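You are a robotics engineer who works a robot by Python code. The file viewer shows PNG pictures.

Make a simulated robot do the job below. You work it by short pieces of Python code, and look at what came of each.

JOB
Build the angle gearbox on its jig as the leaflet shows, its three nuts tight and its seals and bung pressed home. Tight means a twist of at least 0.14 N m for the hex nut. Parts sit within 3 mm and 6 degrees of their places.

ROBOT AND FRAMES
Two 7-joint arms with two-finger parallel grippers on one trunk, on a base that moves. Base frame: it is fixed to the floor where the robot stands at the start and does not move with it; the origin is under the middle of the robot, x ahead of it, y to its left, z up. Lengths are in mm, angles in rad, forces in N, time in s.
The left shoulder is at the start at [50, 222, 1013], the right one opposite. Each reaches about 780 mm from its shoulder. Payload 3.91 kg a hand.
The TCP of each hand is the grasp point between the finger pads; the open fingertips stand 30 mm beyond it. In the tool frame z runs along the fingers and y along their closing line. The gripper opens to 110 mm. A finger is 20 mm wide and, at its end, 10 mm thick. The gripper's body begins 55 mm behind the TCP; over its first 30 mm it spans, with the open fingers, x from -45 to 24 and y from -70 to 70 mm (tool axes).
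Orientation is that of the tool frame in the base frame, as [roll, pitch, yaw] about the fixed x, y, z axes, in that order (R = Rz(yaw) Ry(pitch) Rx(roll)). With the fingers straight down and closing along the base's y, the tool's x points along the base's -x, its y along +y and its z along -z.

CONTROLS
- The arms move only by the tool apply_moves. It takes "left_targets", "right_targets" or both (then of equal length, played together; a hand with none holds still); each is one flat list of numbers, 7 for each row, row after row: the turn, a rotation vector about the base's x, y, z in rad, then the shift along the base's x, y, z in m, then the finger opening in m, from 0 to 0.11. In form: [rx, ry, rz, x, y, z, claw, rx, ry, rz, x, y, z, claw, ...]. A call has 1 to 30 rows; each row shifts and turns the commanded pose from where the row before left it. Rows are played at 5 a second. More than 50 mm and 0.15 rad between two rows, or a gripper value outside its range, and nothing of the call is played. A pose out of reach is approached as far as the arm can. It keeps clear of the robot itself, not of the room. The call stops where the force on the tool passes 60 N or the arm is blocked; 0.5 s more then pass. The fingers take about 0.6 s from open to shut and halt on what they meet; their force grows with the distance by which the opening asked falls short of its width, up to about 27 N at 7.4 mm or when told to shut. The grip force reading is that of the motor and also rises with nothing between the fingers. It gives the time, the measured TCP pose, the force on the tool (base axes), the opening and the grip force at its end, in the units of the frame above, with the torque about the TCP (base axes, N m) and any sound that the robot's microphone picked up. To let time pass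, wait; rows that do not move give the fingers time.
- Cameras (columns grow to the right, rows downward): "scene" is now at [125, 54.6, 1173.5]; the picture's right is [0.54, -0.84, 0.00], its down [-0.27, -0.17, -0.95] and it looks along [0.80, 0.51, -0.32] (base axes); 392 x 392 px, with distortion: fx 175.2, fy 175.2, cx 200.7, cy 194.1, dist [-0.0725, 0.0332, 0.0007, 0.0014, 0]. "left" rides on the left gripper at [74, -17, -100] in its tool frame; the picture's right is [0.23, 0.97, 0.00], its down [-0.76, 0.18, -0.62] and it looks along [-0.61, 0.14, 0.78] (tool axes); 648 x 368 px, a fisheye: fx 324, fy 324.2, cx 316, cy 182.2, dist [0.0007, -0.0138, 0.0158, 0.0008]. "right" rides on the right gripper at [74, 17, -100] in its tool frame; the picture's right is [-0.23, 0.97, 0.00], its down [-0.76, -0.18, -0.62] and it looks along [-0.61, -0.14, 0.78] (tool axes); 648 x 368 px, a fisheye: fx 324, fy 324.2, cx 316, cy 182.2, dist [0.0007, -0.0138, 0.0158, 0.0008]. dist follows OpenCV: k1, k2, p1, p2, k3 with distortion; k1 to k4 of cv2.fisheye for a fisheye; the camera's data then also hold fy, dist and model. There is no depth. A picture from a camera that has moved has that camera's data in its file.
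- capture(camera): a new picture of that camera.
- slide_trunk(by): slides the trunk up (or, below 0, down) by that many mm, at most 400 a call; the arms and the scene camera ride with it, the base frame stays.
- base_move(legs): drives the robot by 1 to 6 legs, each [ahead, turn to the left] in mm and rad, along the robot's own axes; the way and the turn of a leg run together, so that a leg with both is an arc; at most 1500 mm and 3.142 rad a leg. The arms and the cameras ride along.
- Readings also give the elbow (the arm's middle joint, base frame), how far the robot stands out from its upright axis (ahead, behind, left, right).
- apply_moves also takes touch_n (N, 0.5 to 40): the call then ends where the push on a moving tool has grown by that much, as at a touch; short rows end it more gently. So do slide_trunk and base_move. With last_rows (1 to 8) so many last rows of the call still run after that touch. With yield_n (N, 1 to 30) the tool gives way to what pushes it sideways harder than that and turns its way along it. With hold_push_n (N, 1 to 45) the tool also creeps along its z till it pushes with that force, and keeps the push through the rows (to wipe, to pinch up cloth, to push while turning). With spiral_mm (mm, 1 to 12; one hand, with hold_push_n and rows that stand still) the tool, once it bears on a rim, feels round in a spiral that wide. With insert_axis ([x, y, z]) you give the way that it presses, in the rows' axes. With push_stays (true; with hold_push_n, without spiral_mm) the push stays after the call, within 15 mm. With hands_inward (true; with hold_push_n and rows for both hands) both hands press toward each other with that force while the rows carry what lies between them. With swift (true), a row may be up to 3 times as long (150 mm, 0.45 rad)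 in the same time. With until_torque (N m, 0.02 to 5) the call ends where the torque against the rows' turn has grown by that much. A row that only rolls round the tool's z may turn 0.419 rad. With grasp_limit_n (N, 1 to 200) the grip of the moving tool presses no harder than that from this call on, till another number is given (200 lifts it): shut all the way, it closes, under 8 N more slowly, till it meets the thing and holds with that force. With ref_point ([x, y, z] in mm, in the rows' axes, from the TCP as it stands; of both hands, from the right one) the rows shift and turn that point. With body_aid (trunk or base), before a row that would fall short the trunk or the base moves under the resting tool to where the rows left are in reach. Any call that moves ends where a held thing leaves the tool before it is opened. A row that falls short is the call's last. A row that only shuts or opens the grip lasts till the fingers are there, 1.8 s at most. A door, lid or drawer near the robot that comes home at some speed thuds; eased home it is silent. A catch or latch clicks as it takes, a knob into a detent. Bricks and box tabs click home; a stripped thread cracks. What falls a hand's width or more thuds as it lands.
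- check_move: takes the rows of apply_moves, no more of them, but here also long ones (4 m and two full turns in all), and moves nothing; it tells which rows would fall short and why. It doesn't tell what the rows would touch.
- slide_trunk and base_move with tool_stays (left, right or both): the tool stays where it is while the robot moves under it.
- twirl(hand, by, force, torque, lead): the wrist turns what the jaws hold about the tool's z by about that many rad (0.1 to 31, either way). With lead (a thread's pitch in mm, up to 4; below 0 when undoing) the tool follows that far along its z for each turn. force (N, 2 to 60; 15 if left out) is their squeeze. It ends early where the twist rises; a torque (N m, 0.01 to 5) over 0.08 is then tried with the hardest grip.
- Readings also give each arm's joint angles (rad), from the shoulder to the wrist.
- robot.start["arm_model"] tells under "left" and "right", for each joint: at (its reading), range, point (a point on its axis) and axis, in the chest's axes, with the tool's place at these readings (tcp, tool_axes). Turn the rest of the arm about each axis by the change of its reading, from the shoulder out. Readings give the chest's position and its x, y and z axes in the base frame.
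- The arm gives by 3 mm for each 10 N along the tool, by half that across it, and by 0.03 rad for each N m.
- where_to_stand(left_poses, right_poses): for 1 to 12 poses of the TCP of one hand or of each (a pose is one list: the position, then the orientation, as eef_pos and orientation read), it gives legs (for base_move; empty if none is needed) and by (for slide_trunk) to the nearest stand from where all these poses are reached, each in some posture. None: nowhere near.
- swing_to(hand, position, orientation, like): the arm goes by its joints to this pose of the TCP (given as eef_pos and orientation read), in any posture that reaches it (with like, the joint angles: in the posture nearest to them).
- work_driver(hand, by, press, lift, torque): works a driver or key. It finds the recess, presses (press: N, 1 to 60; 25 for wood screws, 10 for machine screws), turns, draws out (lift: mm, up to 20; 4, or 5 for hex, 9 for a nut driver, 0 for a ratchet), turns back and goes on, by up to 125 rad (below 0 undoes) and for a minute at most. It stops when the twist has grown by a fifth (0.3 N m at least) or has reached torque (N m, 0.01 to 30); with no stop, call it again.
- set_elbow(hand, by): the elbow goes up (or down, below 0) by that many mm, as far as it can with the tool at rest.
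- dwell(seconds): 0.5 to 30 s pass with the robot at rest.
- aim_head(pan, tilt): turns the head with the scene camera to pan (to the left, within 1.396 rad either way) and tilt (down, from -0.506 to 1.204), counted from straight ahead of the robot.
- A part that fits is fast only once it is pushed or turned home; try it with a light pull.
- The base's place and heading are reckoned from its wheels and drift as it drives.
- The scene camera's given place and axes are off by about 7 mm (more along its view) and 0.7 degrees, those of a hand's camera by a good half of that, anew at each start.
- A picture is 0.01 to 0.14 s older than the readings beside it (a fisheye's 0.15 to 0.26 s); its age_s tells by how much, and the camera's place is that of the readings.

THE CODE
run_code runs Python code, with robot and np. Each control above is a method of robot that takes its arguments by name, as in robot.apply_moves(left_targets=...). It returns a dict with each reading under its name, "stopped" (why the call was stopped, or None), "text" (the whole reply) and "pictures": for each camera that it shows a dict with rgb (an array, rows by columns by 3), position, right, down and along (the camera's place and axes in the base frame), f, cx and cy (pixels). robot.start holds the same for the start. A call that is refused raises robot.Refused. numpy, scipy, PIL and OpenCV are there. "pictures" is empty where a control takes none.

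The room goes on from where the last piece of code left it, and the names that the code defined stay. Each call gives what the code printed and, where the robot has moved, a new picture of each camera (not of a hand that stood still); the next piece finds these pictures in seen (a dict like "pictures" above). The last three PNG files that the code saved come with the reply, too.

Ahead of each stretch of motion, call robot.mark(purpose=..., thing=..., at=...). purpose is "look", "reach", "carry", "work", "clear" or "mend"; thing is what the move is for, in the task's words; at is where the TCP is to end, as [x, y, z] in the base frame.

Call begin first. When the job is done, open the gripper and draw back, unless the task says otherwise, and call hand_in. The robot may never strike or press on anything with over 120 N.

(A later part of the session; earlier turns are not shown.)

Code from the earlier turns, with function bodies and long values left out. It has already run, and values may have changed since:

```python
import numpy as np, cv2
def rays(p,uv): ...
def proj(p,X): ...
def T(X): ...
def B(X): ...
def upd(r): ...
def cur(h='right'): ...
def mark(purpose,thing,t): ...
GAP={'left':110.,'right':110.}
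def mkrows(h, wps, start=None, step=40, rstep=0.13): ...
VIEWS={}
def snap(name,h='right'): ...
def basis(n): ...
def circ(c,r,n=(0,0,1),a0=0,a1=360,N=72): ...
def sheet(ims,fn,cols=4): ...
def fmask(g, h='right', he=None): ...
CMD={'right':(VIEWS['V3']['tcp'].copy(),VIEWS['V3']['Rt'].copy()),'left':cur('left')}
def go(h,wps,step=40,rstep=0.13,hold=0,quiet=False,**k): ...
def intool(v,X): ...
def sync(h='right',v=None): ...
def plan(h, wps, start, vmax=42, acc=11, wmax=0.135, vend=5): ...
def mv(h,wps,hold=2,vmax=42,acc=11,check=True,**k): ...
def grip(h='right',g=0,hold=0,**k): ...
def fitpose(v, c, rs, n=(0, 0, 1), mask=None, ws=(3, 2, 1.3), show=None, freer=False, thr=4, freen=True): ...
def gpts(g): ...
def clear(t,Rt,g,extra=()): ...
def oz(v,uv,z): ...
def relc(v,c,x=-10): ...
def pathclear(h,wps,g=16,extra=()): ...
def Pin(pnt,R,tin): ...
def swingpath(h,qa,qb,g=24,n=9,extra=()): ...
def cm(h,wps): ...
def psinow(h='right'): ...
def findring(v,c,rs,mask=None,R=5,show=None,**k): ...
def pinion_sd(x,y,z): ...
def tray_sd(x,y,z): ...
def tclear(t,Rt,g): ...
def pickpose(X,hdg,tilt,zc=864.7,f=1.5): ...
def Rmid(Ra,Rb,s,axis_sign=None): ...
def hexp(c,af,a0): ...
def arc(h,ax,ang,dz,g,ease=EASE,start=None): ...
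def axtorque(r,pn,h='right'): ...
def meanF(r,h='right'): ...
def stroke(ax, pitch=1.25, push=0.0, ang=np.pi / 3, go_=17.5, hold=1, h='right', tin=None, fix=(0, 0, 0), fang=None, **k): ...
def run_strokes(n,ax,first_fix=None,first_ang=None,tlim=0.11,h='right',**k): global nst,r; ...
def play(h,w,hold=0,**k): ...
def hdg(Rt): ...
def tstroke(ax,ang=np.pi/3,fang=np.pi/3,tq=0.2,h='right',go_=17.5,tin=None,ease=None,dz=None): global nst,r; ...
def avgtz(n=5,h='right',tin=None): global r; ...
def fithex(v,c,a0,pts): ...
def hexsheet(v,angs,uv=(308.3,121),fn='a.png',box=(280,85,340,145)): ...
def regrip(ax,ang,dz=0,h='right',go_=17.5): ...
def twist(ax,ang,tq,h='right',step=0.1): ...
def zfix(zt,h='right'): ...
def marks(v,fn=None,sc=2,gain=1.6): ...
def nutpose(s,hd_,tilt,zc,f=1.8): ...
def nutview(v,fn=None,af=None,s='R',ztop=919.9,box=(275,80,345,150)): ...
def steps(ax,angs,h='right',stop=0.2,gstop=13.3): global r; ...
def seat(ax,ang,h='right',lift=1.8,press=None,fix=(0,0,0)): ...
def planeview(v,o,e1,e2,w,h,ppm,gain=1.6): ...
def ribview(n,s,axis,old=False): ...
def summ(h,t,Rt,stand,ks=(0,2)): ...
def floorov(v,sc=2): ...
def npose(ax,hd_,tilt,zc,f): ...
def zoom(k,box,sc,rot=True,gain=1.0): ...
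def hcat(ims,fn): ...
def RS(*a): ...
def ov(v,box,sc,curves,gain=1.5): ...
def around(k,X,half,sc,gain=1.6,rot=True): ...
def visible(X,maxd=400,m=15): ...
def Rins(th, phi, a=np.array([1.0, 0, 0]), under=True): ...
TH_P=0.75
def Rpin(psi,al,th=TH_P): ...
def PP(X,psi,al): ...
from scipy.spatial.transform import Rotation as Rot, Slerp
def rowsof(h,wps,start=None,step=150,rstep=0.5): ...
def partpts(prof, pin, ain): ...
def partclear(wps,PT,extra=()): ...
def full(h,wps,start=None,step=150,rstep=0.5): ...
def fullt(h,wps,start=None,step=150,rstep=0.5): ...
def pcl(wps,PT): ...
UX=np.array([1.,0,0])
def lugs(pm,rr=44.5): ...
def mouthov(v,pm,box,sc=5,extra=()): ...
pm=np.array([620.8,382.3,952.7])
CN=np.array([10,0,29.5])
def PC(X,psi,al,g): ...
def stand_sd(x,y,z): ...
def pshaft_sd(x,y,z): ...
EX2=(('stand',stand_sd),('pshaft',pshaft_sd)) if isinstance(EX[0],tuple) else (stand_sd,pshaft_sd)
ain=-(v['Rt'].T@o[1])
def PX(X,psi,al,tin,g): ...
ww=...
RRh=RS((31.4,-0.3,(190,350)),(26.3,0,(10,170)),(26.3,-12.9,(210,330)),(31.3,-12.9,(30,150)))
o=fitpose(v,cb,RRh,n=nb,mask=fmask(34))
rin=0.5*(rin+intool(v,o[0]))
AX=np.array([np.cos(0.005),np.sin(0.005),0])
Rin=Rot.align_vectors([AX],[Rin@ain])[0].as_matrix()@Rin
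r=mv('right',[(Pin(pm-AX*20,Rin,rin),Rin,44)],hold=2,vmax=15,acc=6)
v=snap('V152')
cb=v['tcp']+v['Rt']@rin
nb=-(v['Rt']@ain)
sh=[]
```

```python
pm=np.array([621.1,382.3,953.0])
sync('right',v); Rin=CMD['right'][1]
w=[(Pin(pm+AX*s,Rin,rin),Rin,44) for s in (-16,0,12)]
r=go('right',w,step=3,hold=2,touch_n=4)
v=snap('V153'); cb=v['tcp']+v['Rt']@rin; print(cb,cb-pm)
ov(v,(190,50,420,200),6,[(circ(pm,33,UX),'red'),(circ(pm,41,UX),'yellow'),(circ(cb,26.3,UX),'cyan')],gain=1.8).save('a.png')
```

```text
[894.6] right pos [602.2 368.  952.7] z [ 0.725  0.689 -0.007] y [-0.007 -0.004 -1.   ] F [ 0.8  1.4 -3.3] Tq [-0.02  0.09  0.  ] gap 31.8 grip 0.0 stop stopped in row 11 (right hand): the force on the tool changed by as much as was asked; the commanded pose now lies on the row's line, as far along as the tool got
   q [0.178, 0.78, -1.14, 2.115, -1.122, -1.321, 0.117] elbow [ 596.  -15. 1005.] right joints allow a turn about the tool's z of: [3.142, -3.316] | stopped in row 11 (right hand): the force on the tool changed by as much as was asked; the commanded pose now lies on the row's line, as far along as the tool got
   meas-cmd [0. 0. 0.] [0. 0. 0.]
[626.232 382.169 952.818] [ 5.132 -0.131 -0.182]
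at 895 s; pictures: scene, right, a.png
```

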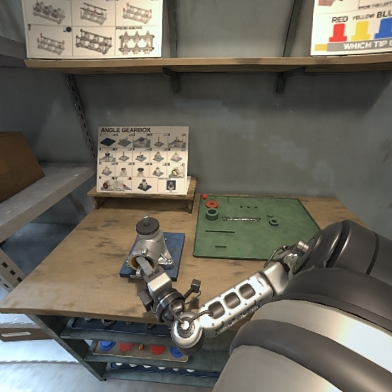

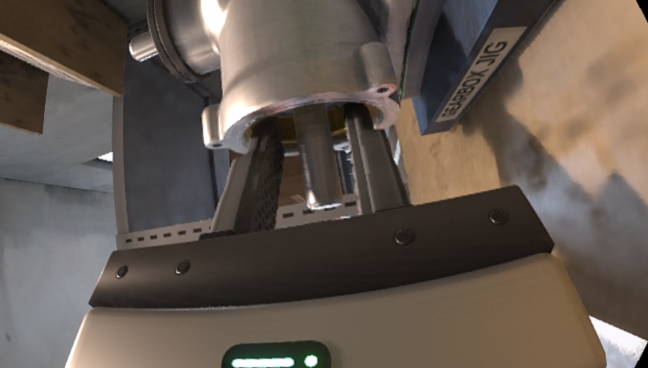

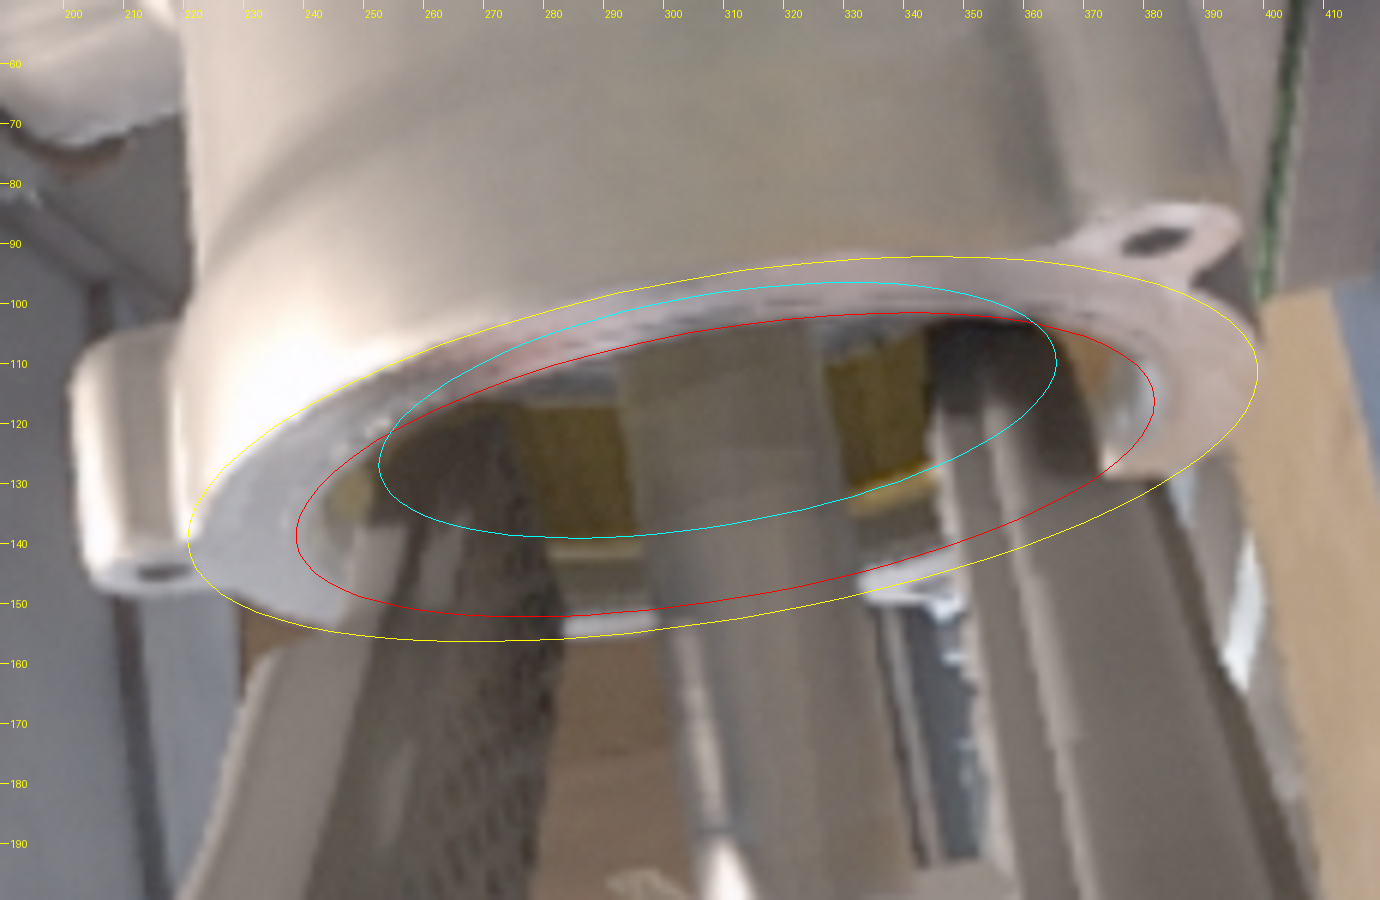

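```python
p=T(np.array(v['position']))
for uv in ((383,129),(373,129),(234,159),(243,156)):
    d=T(rays(v,np.array([uv],float))[0])
    pt_=intool(v,p); dt=v['Rt'].T@d
    for x in (10,):
        s=(x-pt_[0])/dt[0]; q=pt_+s*dt; W=v['tcp']+v['Rt']@q
        print(uv,np.round(q,1),np.round(W-pm,1),np.hypot(*(W-pm)[1:]).round(1))
```

```text
(383, 129) [10.  30.2  0.4] [-11.4 -21.1 -30.2] 36.8
(373, 129) [10.  26.5  1.8] [-10.4 -20.1 -26.5] 33.3
(234, 159) [ 10.  -30.6   0.7] [-10.8 -20.6  30.6] 36.9
(243, 156) [ 10.  -26.7   1.5] [-10.2 -20.1  26.7] 33.4
at 895 s; pictures: none, as the robot has not moved
```

```python
t0,R0=CMD['right']
mark('work','brass ring',t0+AX*7.5)
r=go('right',[(t0+AX*1.5+[0,0.3,-0.7],R0,44),(t0+AX*8+[0,0.3,-0.7],R0,44)],step=1.5,hold=2,touch_n=6)
v=snap('V154'); cb=v['tcp']+v['Rt']@rin; print(cb,cb-pm)
ov(v,(190,50,420,200),6,[(circ(pm,33,UX),'red'),(circ(pm,41,UX),'yellow'),(circ(cb,26.3,UX),'cyan')],gain=1.8).save('a.png')
```

```text
[897.2] right pos [607.7 366.7 954.1] z [ 0.724  0.69  -0.007] y [-0.007 -0.004 -1.   ] F [-2.7  0.7 -3.1] Tq [ 0.03  0.06 -0.02] gap 31.8 grip 0.1 stop None
   q [0.18, 0.794, -1.131, 2.11, -1.114, -1.309, 0.131] elbow [ 597.  -17. 1009.] right_mean force: [-2.49, -0.61, -3.26] | right joints allow a turn about the tool's z of: [3.142, -3.316]
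   meas-cmd [-2.5 -1.6  2.1] [0. 0. 2.]
[631.568 380.781 954.052] [10.468 -1.519  1.052]
at 898 s; pictures: scene, right, a.png
```

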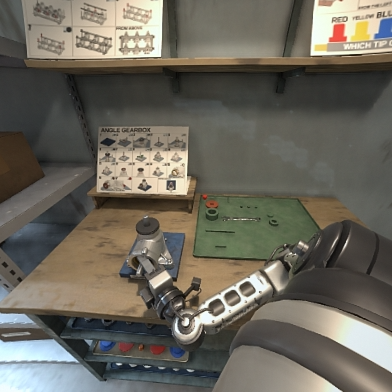

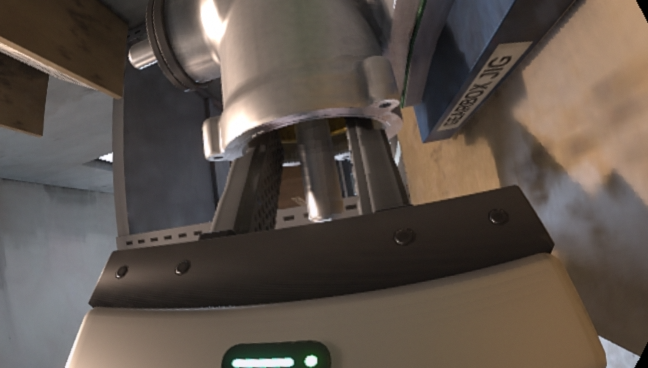

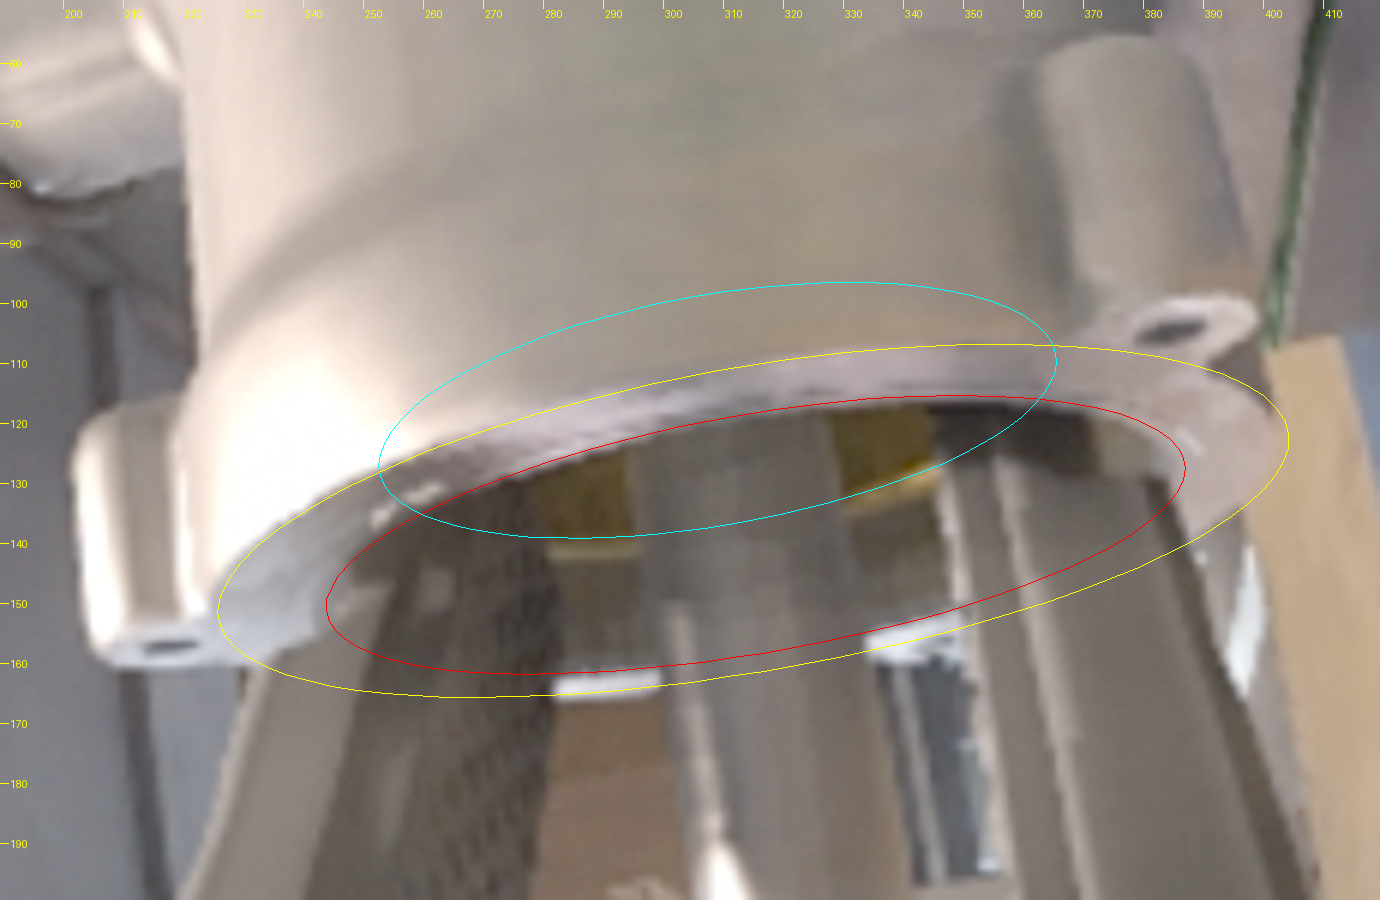

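```python
t0,R0=CMD['right']
r=go('right',[(t0+AX*2+[0,0.3,-1.0],R0,44)],step=1.0,hold=3,touch_n=7)
v=snap('V155'); cb=v['tcp']+v['Rt']@rin; print(cb,cb-pm)
hcat([zoom(k,(195,80,410,200),4,rot=False,gain=1.8) for k in ('V154','V155')],'a.png')
```

```text
[900.9] right pos [607.9 366.7 954.1] z [ 0.725  0.689 -0.003] y [-0.005  0.001 -1.   ] F [-7.   0.   0.2] Tq [-0.03 -0.03 -0.1 ] gap 31.8 grip 0.1 stop None
   q [0.18, 0.792, -1.131, 2.105, -1.119, -1.307, 0.134] elbow [ 600.  -16. 1009.] right_mean force: [-6.21, -2.3, 0.81] | right joints allow a turn about the tool's z of: [3.142, -3.316]
   meas-cmd [-4.4 -1.9  3.1] [ 4. -2. -0.]
[631.81  381.14  953.066] [10.71  -1.16   0.066]
at 901 s; pictures: scene, a.png
```

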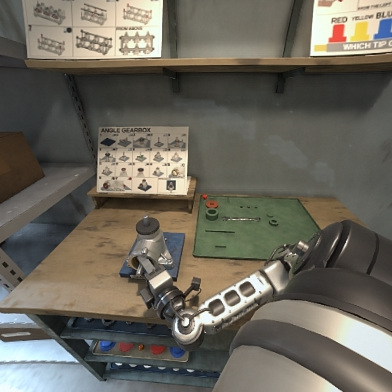

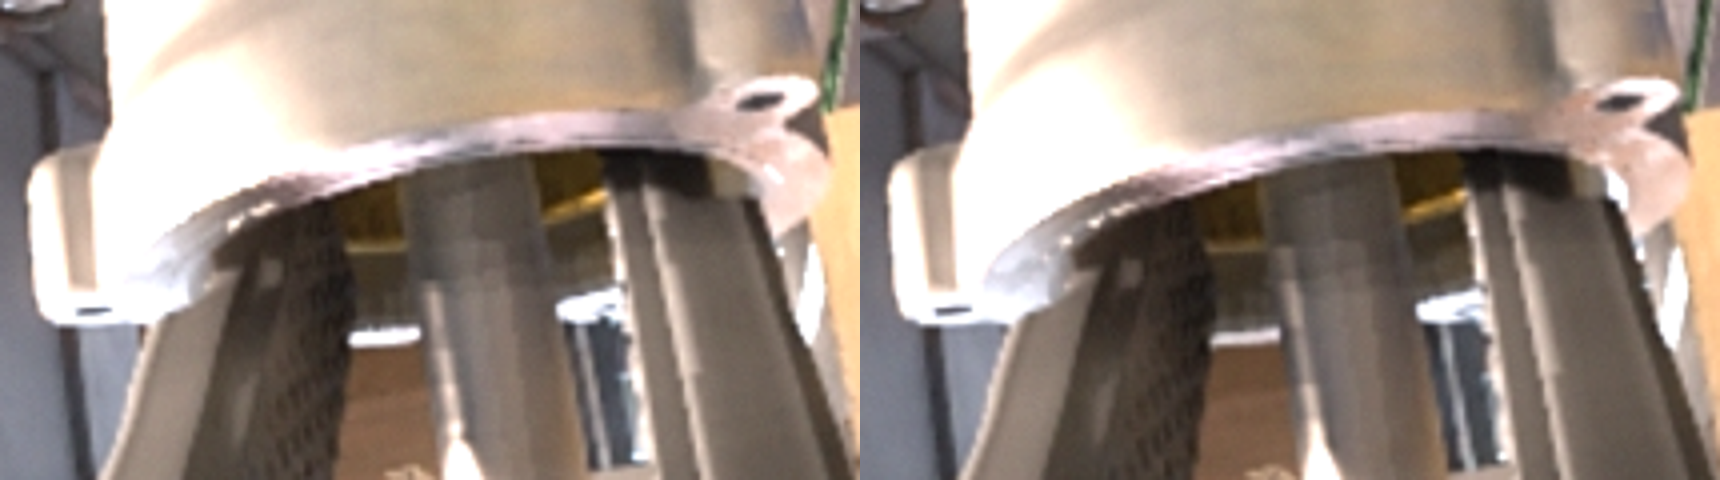

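```python
tm,Rm_=cur()
t0,R0=CMD['right']
t1=t0+np.array([-4.2,-1.2,2.0])
SL=np.array([1037.,186.,872.5])
mark('clear','brass ring',t1+[-36,-45,0])
r=go('right',[(t1,R0,24.5)],hold=1)
sync('right'); t0,R0=CMD['right']
w1=[(t0+[-22,-4,0],R0,24.5),(t0+[-38,-46,0],R0,26),PC([625,275,965],80,-88,40),PC([745,240,970],62,-72,60),PC([890,200,955],37,-28,76),PC(SL+[-14,-4,24],15,0,78)]
pathclear('right',w1,26,EX2); pathclear('right',w1,78,EX2)
oo=fullt('right',plan('right',w1,CMD['right'],acc=8)); print(oo); assert 'every row' in oo[1]
mark('reach','red-brown seal',w1[-1][0])
r=mv('right',w1,hold=3,acc=8)
v=snap('V156')
```

```text
[902.3] right pos [606.1 366.  953.9] z [ 0.728  0.686 -0.002] y [-0.003 -0.    -1.   ] F [-0.1 -0.1  0.9] Tq [-0.03 -0.01 -0.01] gap 25.3 grip 0.0 stop None
   q [0.176, 0.791, -1.131, 2.112, -1.122, -1.316, 0.127] elbow [ 596.  -16. 1006.] right joints allow a turn about the tool's z of: [3.142, -3.316]
   meas-cmd [-1.9 -1.4  0.9] [ 3. -4. -4.]
clear [(-10.6, 'port', 'f2'), (10.9, 'port', 'f2'), (26.6, 'lug', 'f1'), (48.5, 'bench', 'body'), (71.1, 'bench', 'body'), (36.5, 'bench', 'f1')]
clear [(-5.7, 'lug', 'f2'), (10.9, 'port', 'f2'), (30.3, 'lug', 'f1'), (48.5, 'bench', 'body'), (62.3, 'bench', 'f3'), (36.5, 'bench', 'f1')]
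(26, 'every row is in reach')
[908.2] right pos [1012.1  181.   923.8] z [ 0.659  0.175 -0.731] y [-0.26   0.965 -0.003] F [-0.6  0.4  0.5] Tq [-0.02  0.05  0.01] gap 77.3 grip 0.0 stop None
   q [0.4, 1.035, -0.295, 1.176, 0.656, -0.862, 0.606] elbow [ 659.  -24. 1087.] right_mean force: [-0.02, -0.04, 0.21] | right joints allow a turn about the tool's z of: [4.712, -3.84]
   meas-cmd [ 1.5  2.3 -1.1] [-3. -2.  2.]
at 908 s; pictures: scene, right
```

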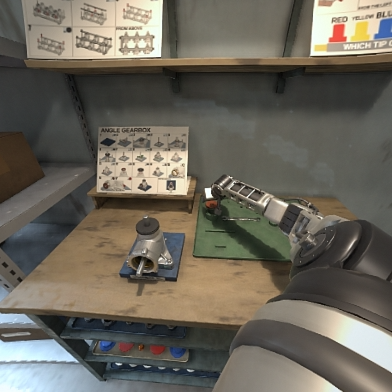

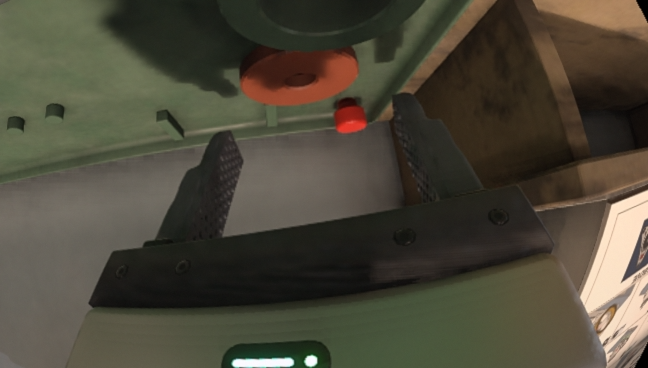

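```python
sh=[]
SR=RS((31.0,-0.3,(240,480)),(8.6,-0.2,(90,270)))
c=findring(v,oz(v,(300,79),872.5),SR,R=5,show=sh); print(c)
o=fitpose(v,c,SR,freen=False); 
sh.append(ov(v,(230,30,380,140),6,[(circ(c,31.4),'red'),(circ(c-[0,0,8.5],31.4),'cyan'),(circ(c,8.3),'red')],gain=2))
sheet(sh,'a.png',cols=2)
cs=oz(v,(322,5),893); print(cs)
Rs=Rpin(15,0); t=Pin(c+[0,0,-4.2],Rs,CN)
print(clear(t,Rs,78,EX2), np.min(stand_sd(*(t+gpts(78)[0]@Rs.T).T)) if False else '')
G=gpts(78); print(type(G), G.keys() if isinstance(G,dict) else len(G))
zoom(v,(325,90,375,140),14,gain=1.5).save('b.png')
```

```text
ring [1038.85  184.94  872.5 ] dr [0.02 0.66] [42, 25] res 0.19
[1038.848  184.941  872.5  ]
  pose [1036.46  184.53  873.34] [0. 0. 1.] [89, 39] res 0.41
[953.425 183.957 893.   ]
(np.float64(8.299999999999955), 'bench', np.str_('f1')) 
<class 'tuple'> 2
at 908 s; pictures: a.png, b.png
```

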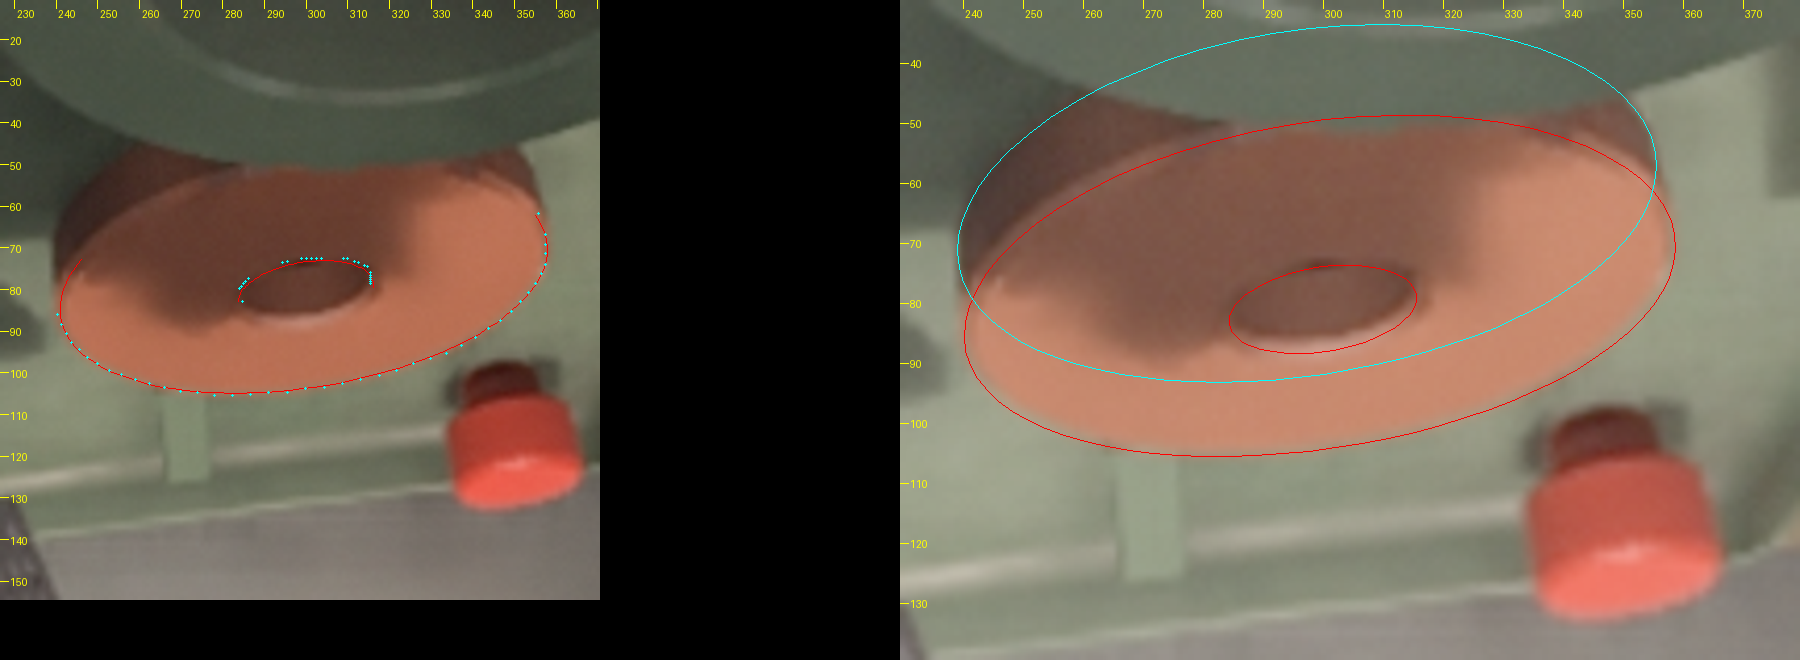

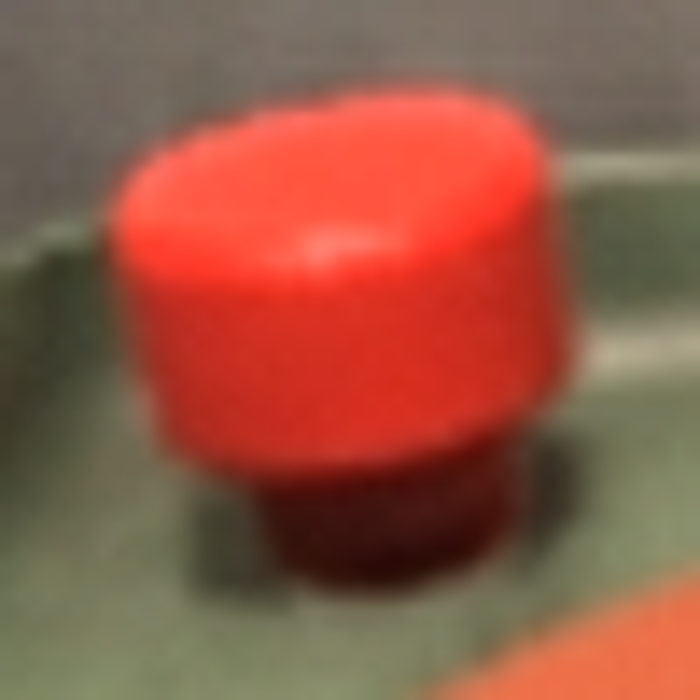

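```python
cS=np.array([1037.8,184.75,872.8])
sync('right',v)
t=Pin(cS+[0,0,-4.6],Rs,CN)
P=t+G[0]@Rs.T; print(np.min(stand_sd(*P.T)))
mark('reach','red-brown seal',t)
r=mv('right',[(t+[-2,0,12],Rs,74),(t,Rs,72)],hold=1,vmax=14,acc=7)
r=grip('right',0,hold=1)
mark('carry','red-brown seal',t+[0,0,40])
r=mv('right',[(t+[0,0,40],Rs,0)],hold=2,vmax=20,acc=8)
v=snap('V157')
sh=[]
cb=v['tcp']+v['Rt']@(CN-4.6*np.array([np.sin(TH_P),0,np.cos(TH_P)]))
SR=RS((31.0,-0.3,(240,480)),(31.3,-8.3,(110,250)),(8.6,-0.2,(90,270)))
o=fitpose(v,cb,SR,mask=fmask(62),show=sh); print(cb,o,relc(v,o[0],x=10)); sheet(sh,'a.png',cols=1)
```

```text
18.81412961991476
[909.4] right pos [1026.1  180.   897.8] z [ 0.657  0.177 -0.733] y [-0.253  0.967  0.007] F [ 1.2 -0.2  0.5] Tq [-0.    0.02  0.03] gap 72.1 grip 0.0 stop None
   q [0.464, 0.967, -0.321, 1.023, 0.656, -0.787, 0.532] elbow [ 661.   -8. 1078.] right joints allow a turn about the tool's z of: [4.538, -3.84]
   meas-cmd [ 0.7 -1.4  1.2] [ 6.  4. -6.]
[910.4] right pos [1025.9  180.3  897.8] z [ 0.657  0.173 -0.734] y [-0.251  0.968  0.003] F [ 0.1 -0.5 -0.3] Tq [ 0.01 -0.   -0.01] gap 61.0 grip 27.3 stop None
   q [0.464, 0.965, -0.321, 1.025, 0.653, -0.789, 0.534] elbow [ 661.   -8. 1078.] right_mean force: [-0.08, 0.05, 0.25] | right joints allow a turn about the tool's z of: [4.538, -3.84]
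   meas-cmd [ 0.5 -1.1  1.2] [ 2.  4. -8.]
[911.7] right pos [1024.8  180.1  937.5] z [ 0.657  0.173 -0.734] y [-0.251  0.968  0.003] F [-0.1  0.7 -1. ] Tq [ 0.03 -0.02 -0.02] gap 61.0 grip 27.8 stop None
   q [0.471, 1.025, -0.297, 1.119, 0.682, -0.887, 0.543] elbow [ 662.  -15. 1091.] right_mean force: [-0.18, 0.15, -0.37] | right joints allow a turn about the tool's z of: [4.538, -3.84]
   meas-cmd [-0.7 -1.3  0.9] [ 2.  4. -8.]
  pose [1039.42  184.44  913.17] [-0.012 -0.001  1.   ] [54, 79, 27] res 0.19
corner [1037.22  184.13  909.27] fwd 2.21 lat -0.23 dz 3.90
[1037.241  184.115  913.87 ] (array([1039.421,  184.442,  913.17 ]), array([-0.012, -0.001,  1.   ])) [2.198 0.315 3.9  ]
at 912 s; pictures: scene, right, a.png
```

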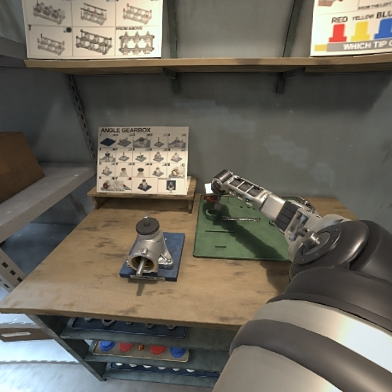

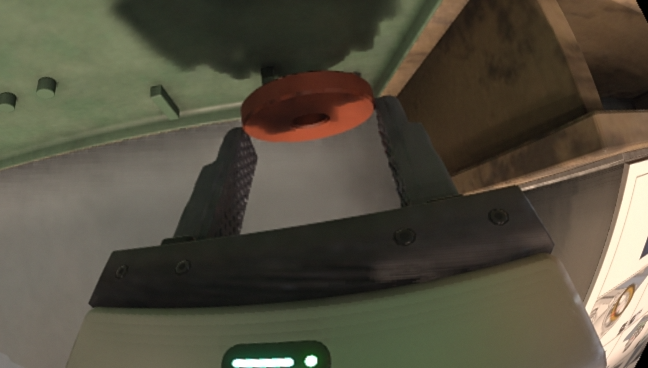

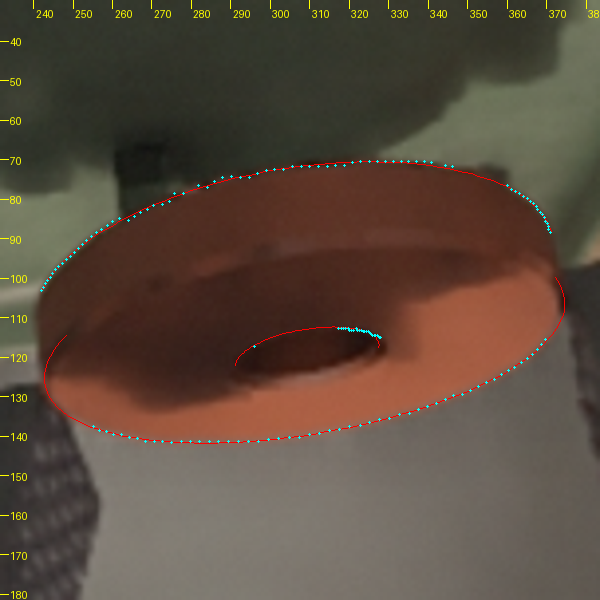

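```python
sin_=intool(v,o[0]); sin_[1]=0; ain=-(v['Rt'].T@o[1]); print(sin_,ain)
sync('right',v)
SPT=partpts([(0,31.6),(8.5,31.6)],sin_,ain)
ww=[PX([990,190,958],22,-6,sin_,0),PX([880,205,978],44,-38,sin_,0),PX([745,240,972],62,-78,sin_,0),PX([608,285,968],68,-90,sin_,0),PX([565,335,960],80,-90,sin_,0),PX([569,381.9,953],90.3,-90,sin_,0)]
partclear([CMD['right']]+ww,SPT,EX2); pathclear('right',ww,62,EX2)
pl=plan('right',ww,CMD['right'],vmax=36,acc=7); oo=fullt('right',pl); print(oo)
assert 'every row' in oo[1]
mark('carry','red-brown seal',ww[-1][0])
r=mv('right',ww,hold=3,vmax=36,acc=7)
v=snap('V158')
```

```text
[ 5.731  0.    28.136] [ 0.67  -0.006  0.742]
part clear [44.3, 86.2, 79.4, 28.2, 16.8, 43.6]
clear [(53.1, 'bench', 'f1'), (88.5, 'bench', 'f1'), (63.2, 'bench', 'body'), (44.5, 'lug', 'f1'), (40.0, 'bench', 'body'), (33.0, 'bench', 'body')]
(27, 'every row is in reach')
[917.8] right pos [543.4 365.6 953.5] z [ 0.728  0.685 -0.003] y [-0.    -0.004 -1.   ] F [0.8 0.2 0.2] Tq [-0.02  0.04 -0.04] gap 61.0 grip 27.5 stop None
   q [0.166, 0.656, -1.267, 2.133, -1.225, -1.457, 0.026] elbow [573.   3. 982.] right_mean force: [-0.1, 0.38, -0.76] | right joints allow a turn about the tool's z of: [2.967, -3.142]
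   meas-cmd [-1.2 -1.2  0.5] [-4.  0. -0.]
at 918 s; pictures: scene, right
```

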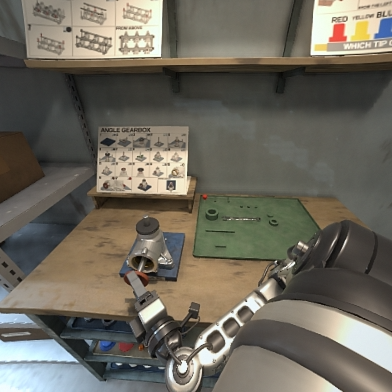

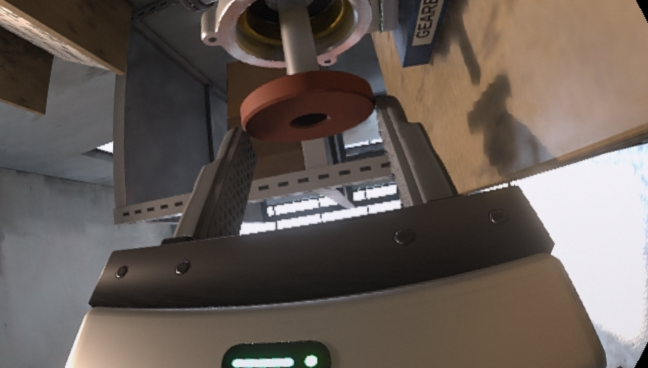

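```python
sh=[]
cb=v['tcp']+v['Rt']@sin_; nb=-(v['Rt']@ain)
SRh=RS((31.0,-0.3,(150,390)),(31.3,-8.3,(20,160)),(8.6,-0.2,(0,180)))
o=fitpose(v,cb,SRh,n=nb,mask=fmask(62),show=sh); print(cb,nb,o)
# mouth: far half of the outer rim and chamfer
MR=RS((41,0,(-10,10)),(41,0,(305,335)),(41,0,(170,215)),(32.9,0,(190,250)),(32.9,0,(290,350)))
om=fitpose(v,pm,MR,n=-AX,freen=False,show=sh,ws=(2.5,1.8,1.3)); print(om)
sheet(sh,'a.png',cols=2)
ov(v,(190,0,400,120),6,[(circ(pm,33,UX),'red'),(circ(pm,41,UX),'yellow'),(circ(pm+25.2*AX,25.3,UX),'cyan'),(circ(pm+11*AX,26.3,UX),'lime'),(circ(pm+11*AX,31.4,UX),'lime'),(circ(pm-34*AX,8.3,UX),'cyan'),(circ(pm-10*AX,8.3,UX),'cyan')],gain=1.8).save('b.png')
zoom(v,(190,0,400,120),6,rot=False,gain=2).save('c.png')
```

```text
pose [567.66 380.72 954.46] [-1.    -0.021 -0.018] [35, 89, 85] res 0.21
[567.975 381.395 953.99 ] [-1.    -0.02  -0.006] (array([567.663, 380.719, 954.463]), array([-1.   , -0.021, -0.018]))
  pose [621.51 382.57 953.61] [-1.    -0.005  0.   ] [90, 90, 82, 84, 78] res 0.20
(array([621.508, 382.567, 953.606]), array([-1.   , -0.005,  0.   ]))
at 918 s; pictures: a.png, b.png, c.png
```

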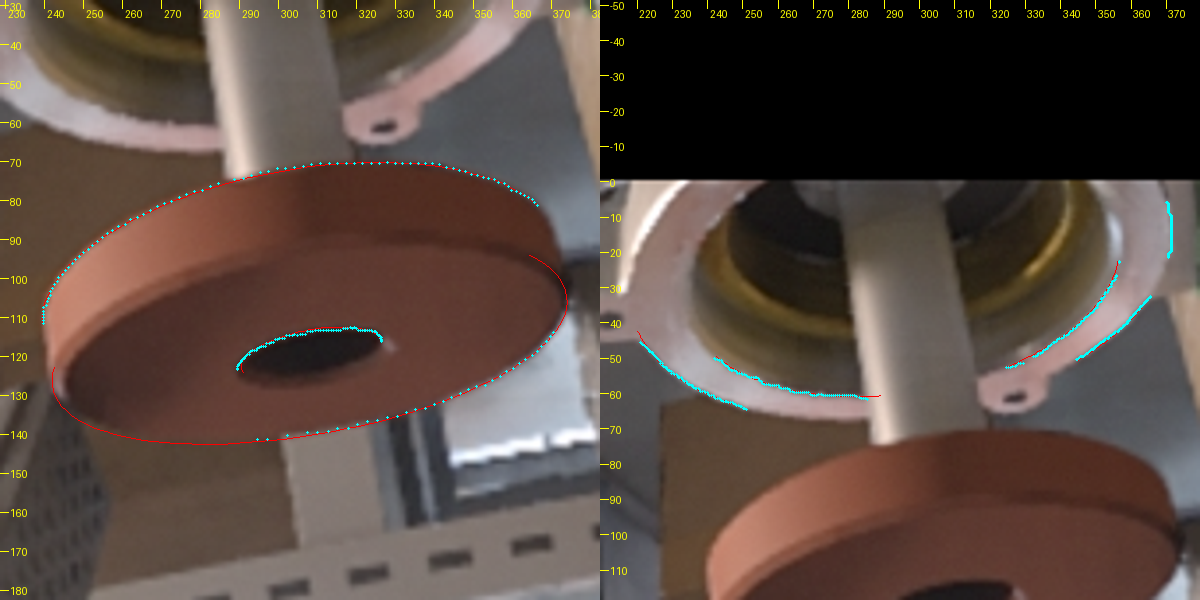

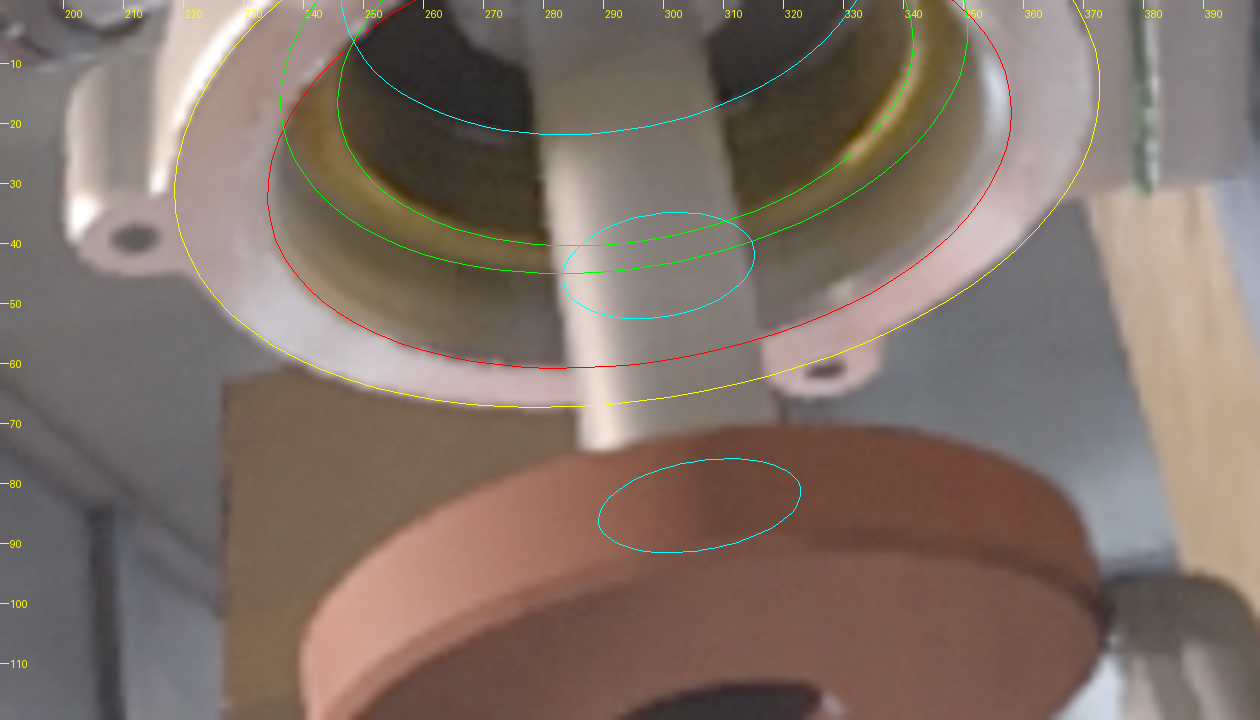

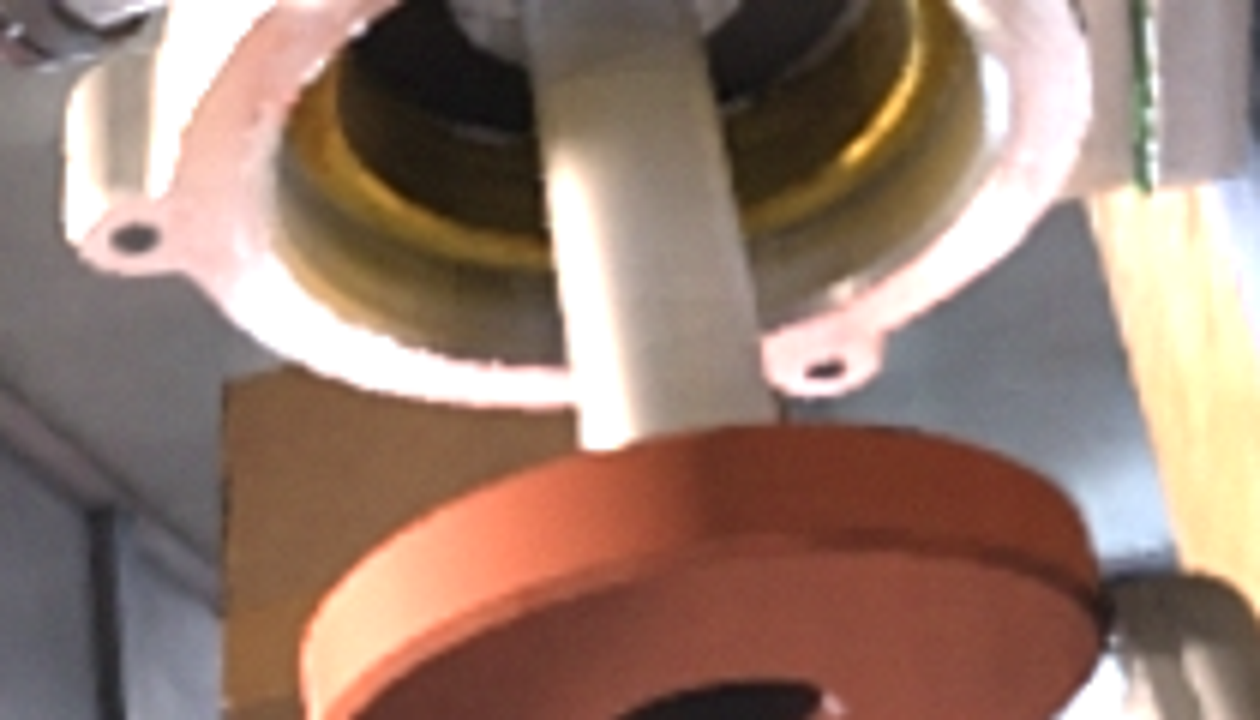

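```python
cs=0.5*(cb+o[0]); ns=0.5*(nb+o[1]); ns/=np.linalg.norm(ns)
sin_=intool(v,cs); ain=-(v['Rt'].T@ns)
pm=np.array([621.4,382.5,953.5])
sync('right',v); Rin=CMD['right'][1]
Rin=Rot.align_vectors([AX],[Rin@ain])[0].as_matrix()@Rin
w=[(Pin(pm+AX*s,Rin,sin_),Rin,0) for s in (-47,-36,-12,-4.2)]
mark('carry','red-brown seal',w[-1][0])
r=go('right',w,step=3.5,hold=2,touch_n=3.5)
v=snap('V159'); cb=v['tcp']+v['Rt']@sin_; print(cb,cb-pm)
ov(v,(190,0,420,200),5,[(circ(pm,33,UX),'red'),(circ(pm,41,UX),'yellow'),(circ(cb,31,UX),'cyan')],gain=1.8).save('a.png')
```

```text
[919.3] right pos [553.  367.7 953.2] z [ 0.735  0.678 -0.012] y [-0.012 -0.005 -1.   ] F [ 0.3  0.5 -0.4] Tq [ 0.    0.03 -0.01] gap 61.0 grip 27.1 stop stopped in row 5 (right hand): the force on the tool changed by as much as was asked; the commanded pose now lies on the row's line, as far along as the tool got
   q [0.173, 0.67, -1.244, 2.129, -1.197, -1.445, 0.037] elbow [575.   2. 983.] right joints allow a turn about the tool's z of: [2.967, -3.316] | stopped in row 5 (right hand): the force on the tool changed by as much as was asked; the commanded pose now lies on the row's line, as far along as the tool got
   meas-cmd [0. 0. 0.] [0. 0. 0.]
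[578.276 383.282 953.266] [-43.124   0.782  -0.234]
at 919 s; pictures: scene, right, a.png
```

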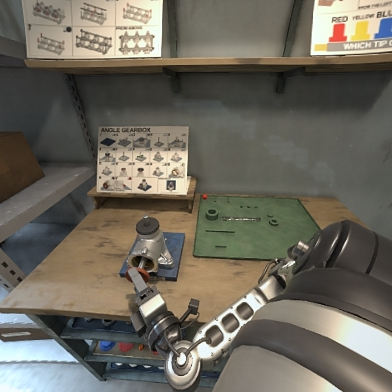

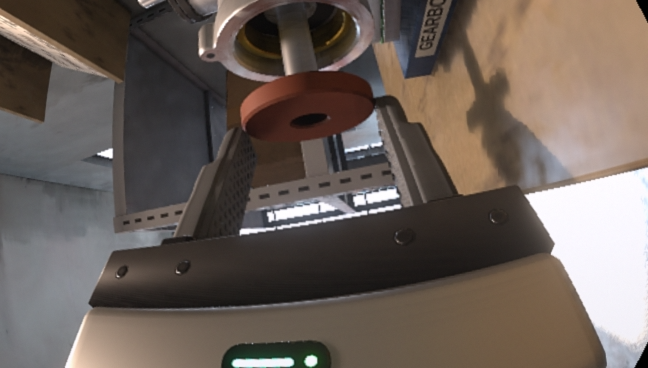

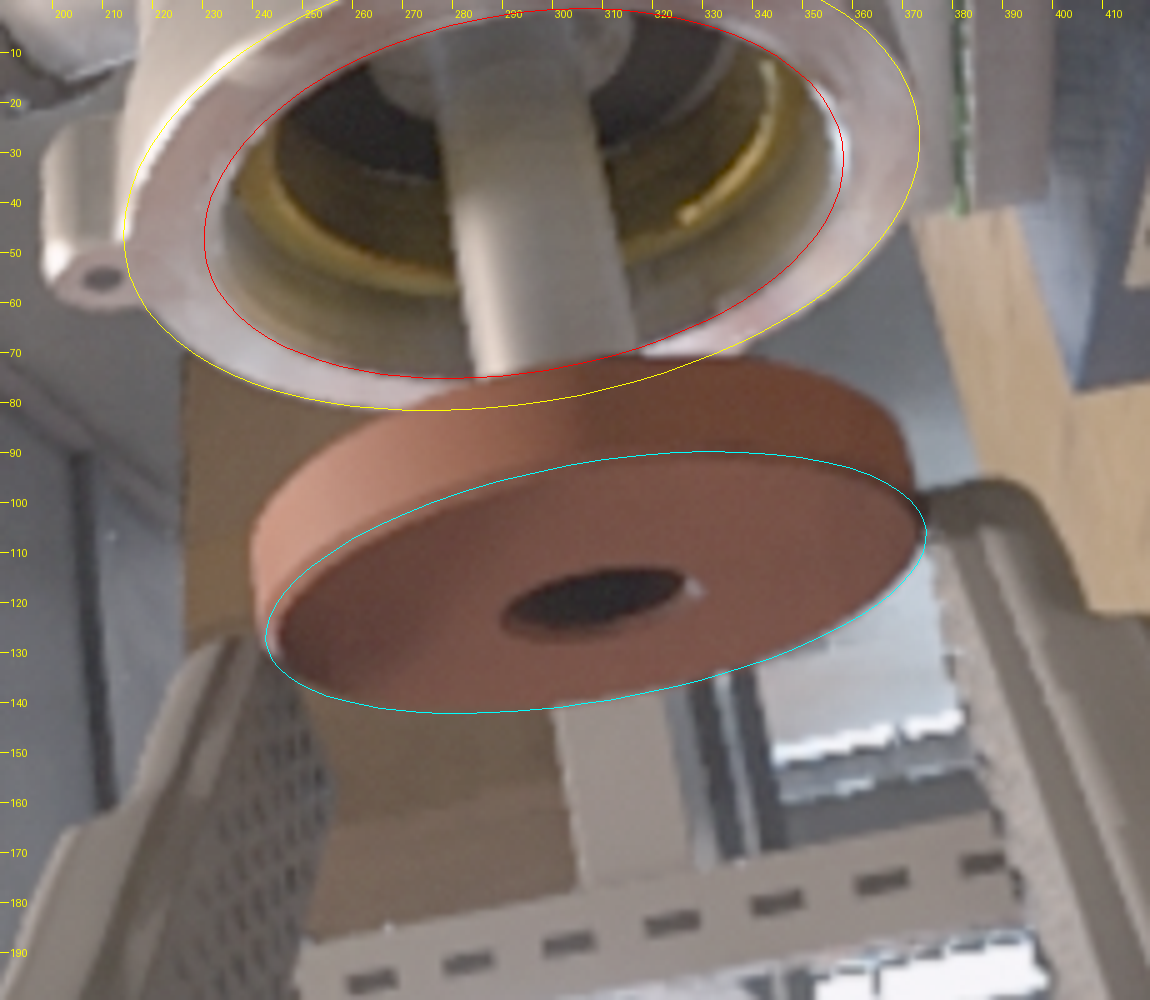

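```python
v=snap('V159')
sh=[]
cb=v['tcp']+v['Rt']@sin_; nb=-(v['Rt']@ain)
o=fitpose(v,cb,SRh,n=nb,mask=fmask(62),show=sh); print(cb,nb,o)
MR2=RS((41,0,(-20,20)),(41,0,(305,335)),(41,0,(170,215)),(32.9,0,(190,240)),(32.9,0,(300,350)),(31.8,-1.2,(50,130)))
om=fitpose(v,pm,MR2,n=-AX,freen=False,show=sh,ws=(2.5,1.8,1.3)); print(om)
sheet(sh,'a.png',cols=2)
# shaft end from V152/V153 where it is in plain view
ims=[]
for k,pmk in (('V152',[621.2,382.3,953.1]),('V153',[621.1,382.3,953.0])):
    vv=VIEWS[k]; e=np.array(pmk)-34.3*AX; uv=proj(vv,B(e))[0].astype(int)
    ims.append(ov(vv,(uv[0]-30,uv[1]-40,uv[0]+30,uv[1]+20),10,[(circ(e,7.2,UX),'red'),(circ(e+1.2*AX,8.3,UX),'cyan')],gain=1.3))
sheet(ims,'b.png',cols=2)
```

```text
pose [578.09 382.97 953.5 ] [-1.    -0.012 -0.006] [34, 88, 85] res 0.27
[578.276 383.282 953.266] [-1.    -0.011  0.   ] (array([578.093, 382.973, 953.495]), array([-1.   , -0.012, -0.006]))
  pose [621.7  383.42 953.24] [-1.    -0.005  0.   ] [73, 90, 83, 90, 73, 73] res 0.21
(array([621.698, 383.419, 953.238]), array([-1.   , -0.005,  0.   ]))
at 919 s; pictures: a.png, b.png
```

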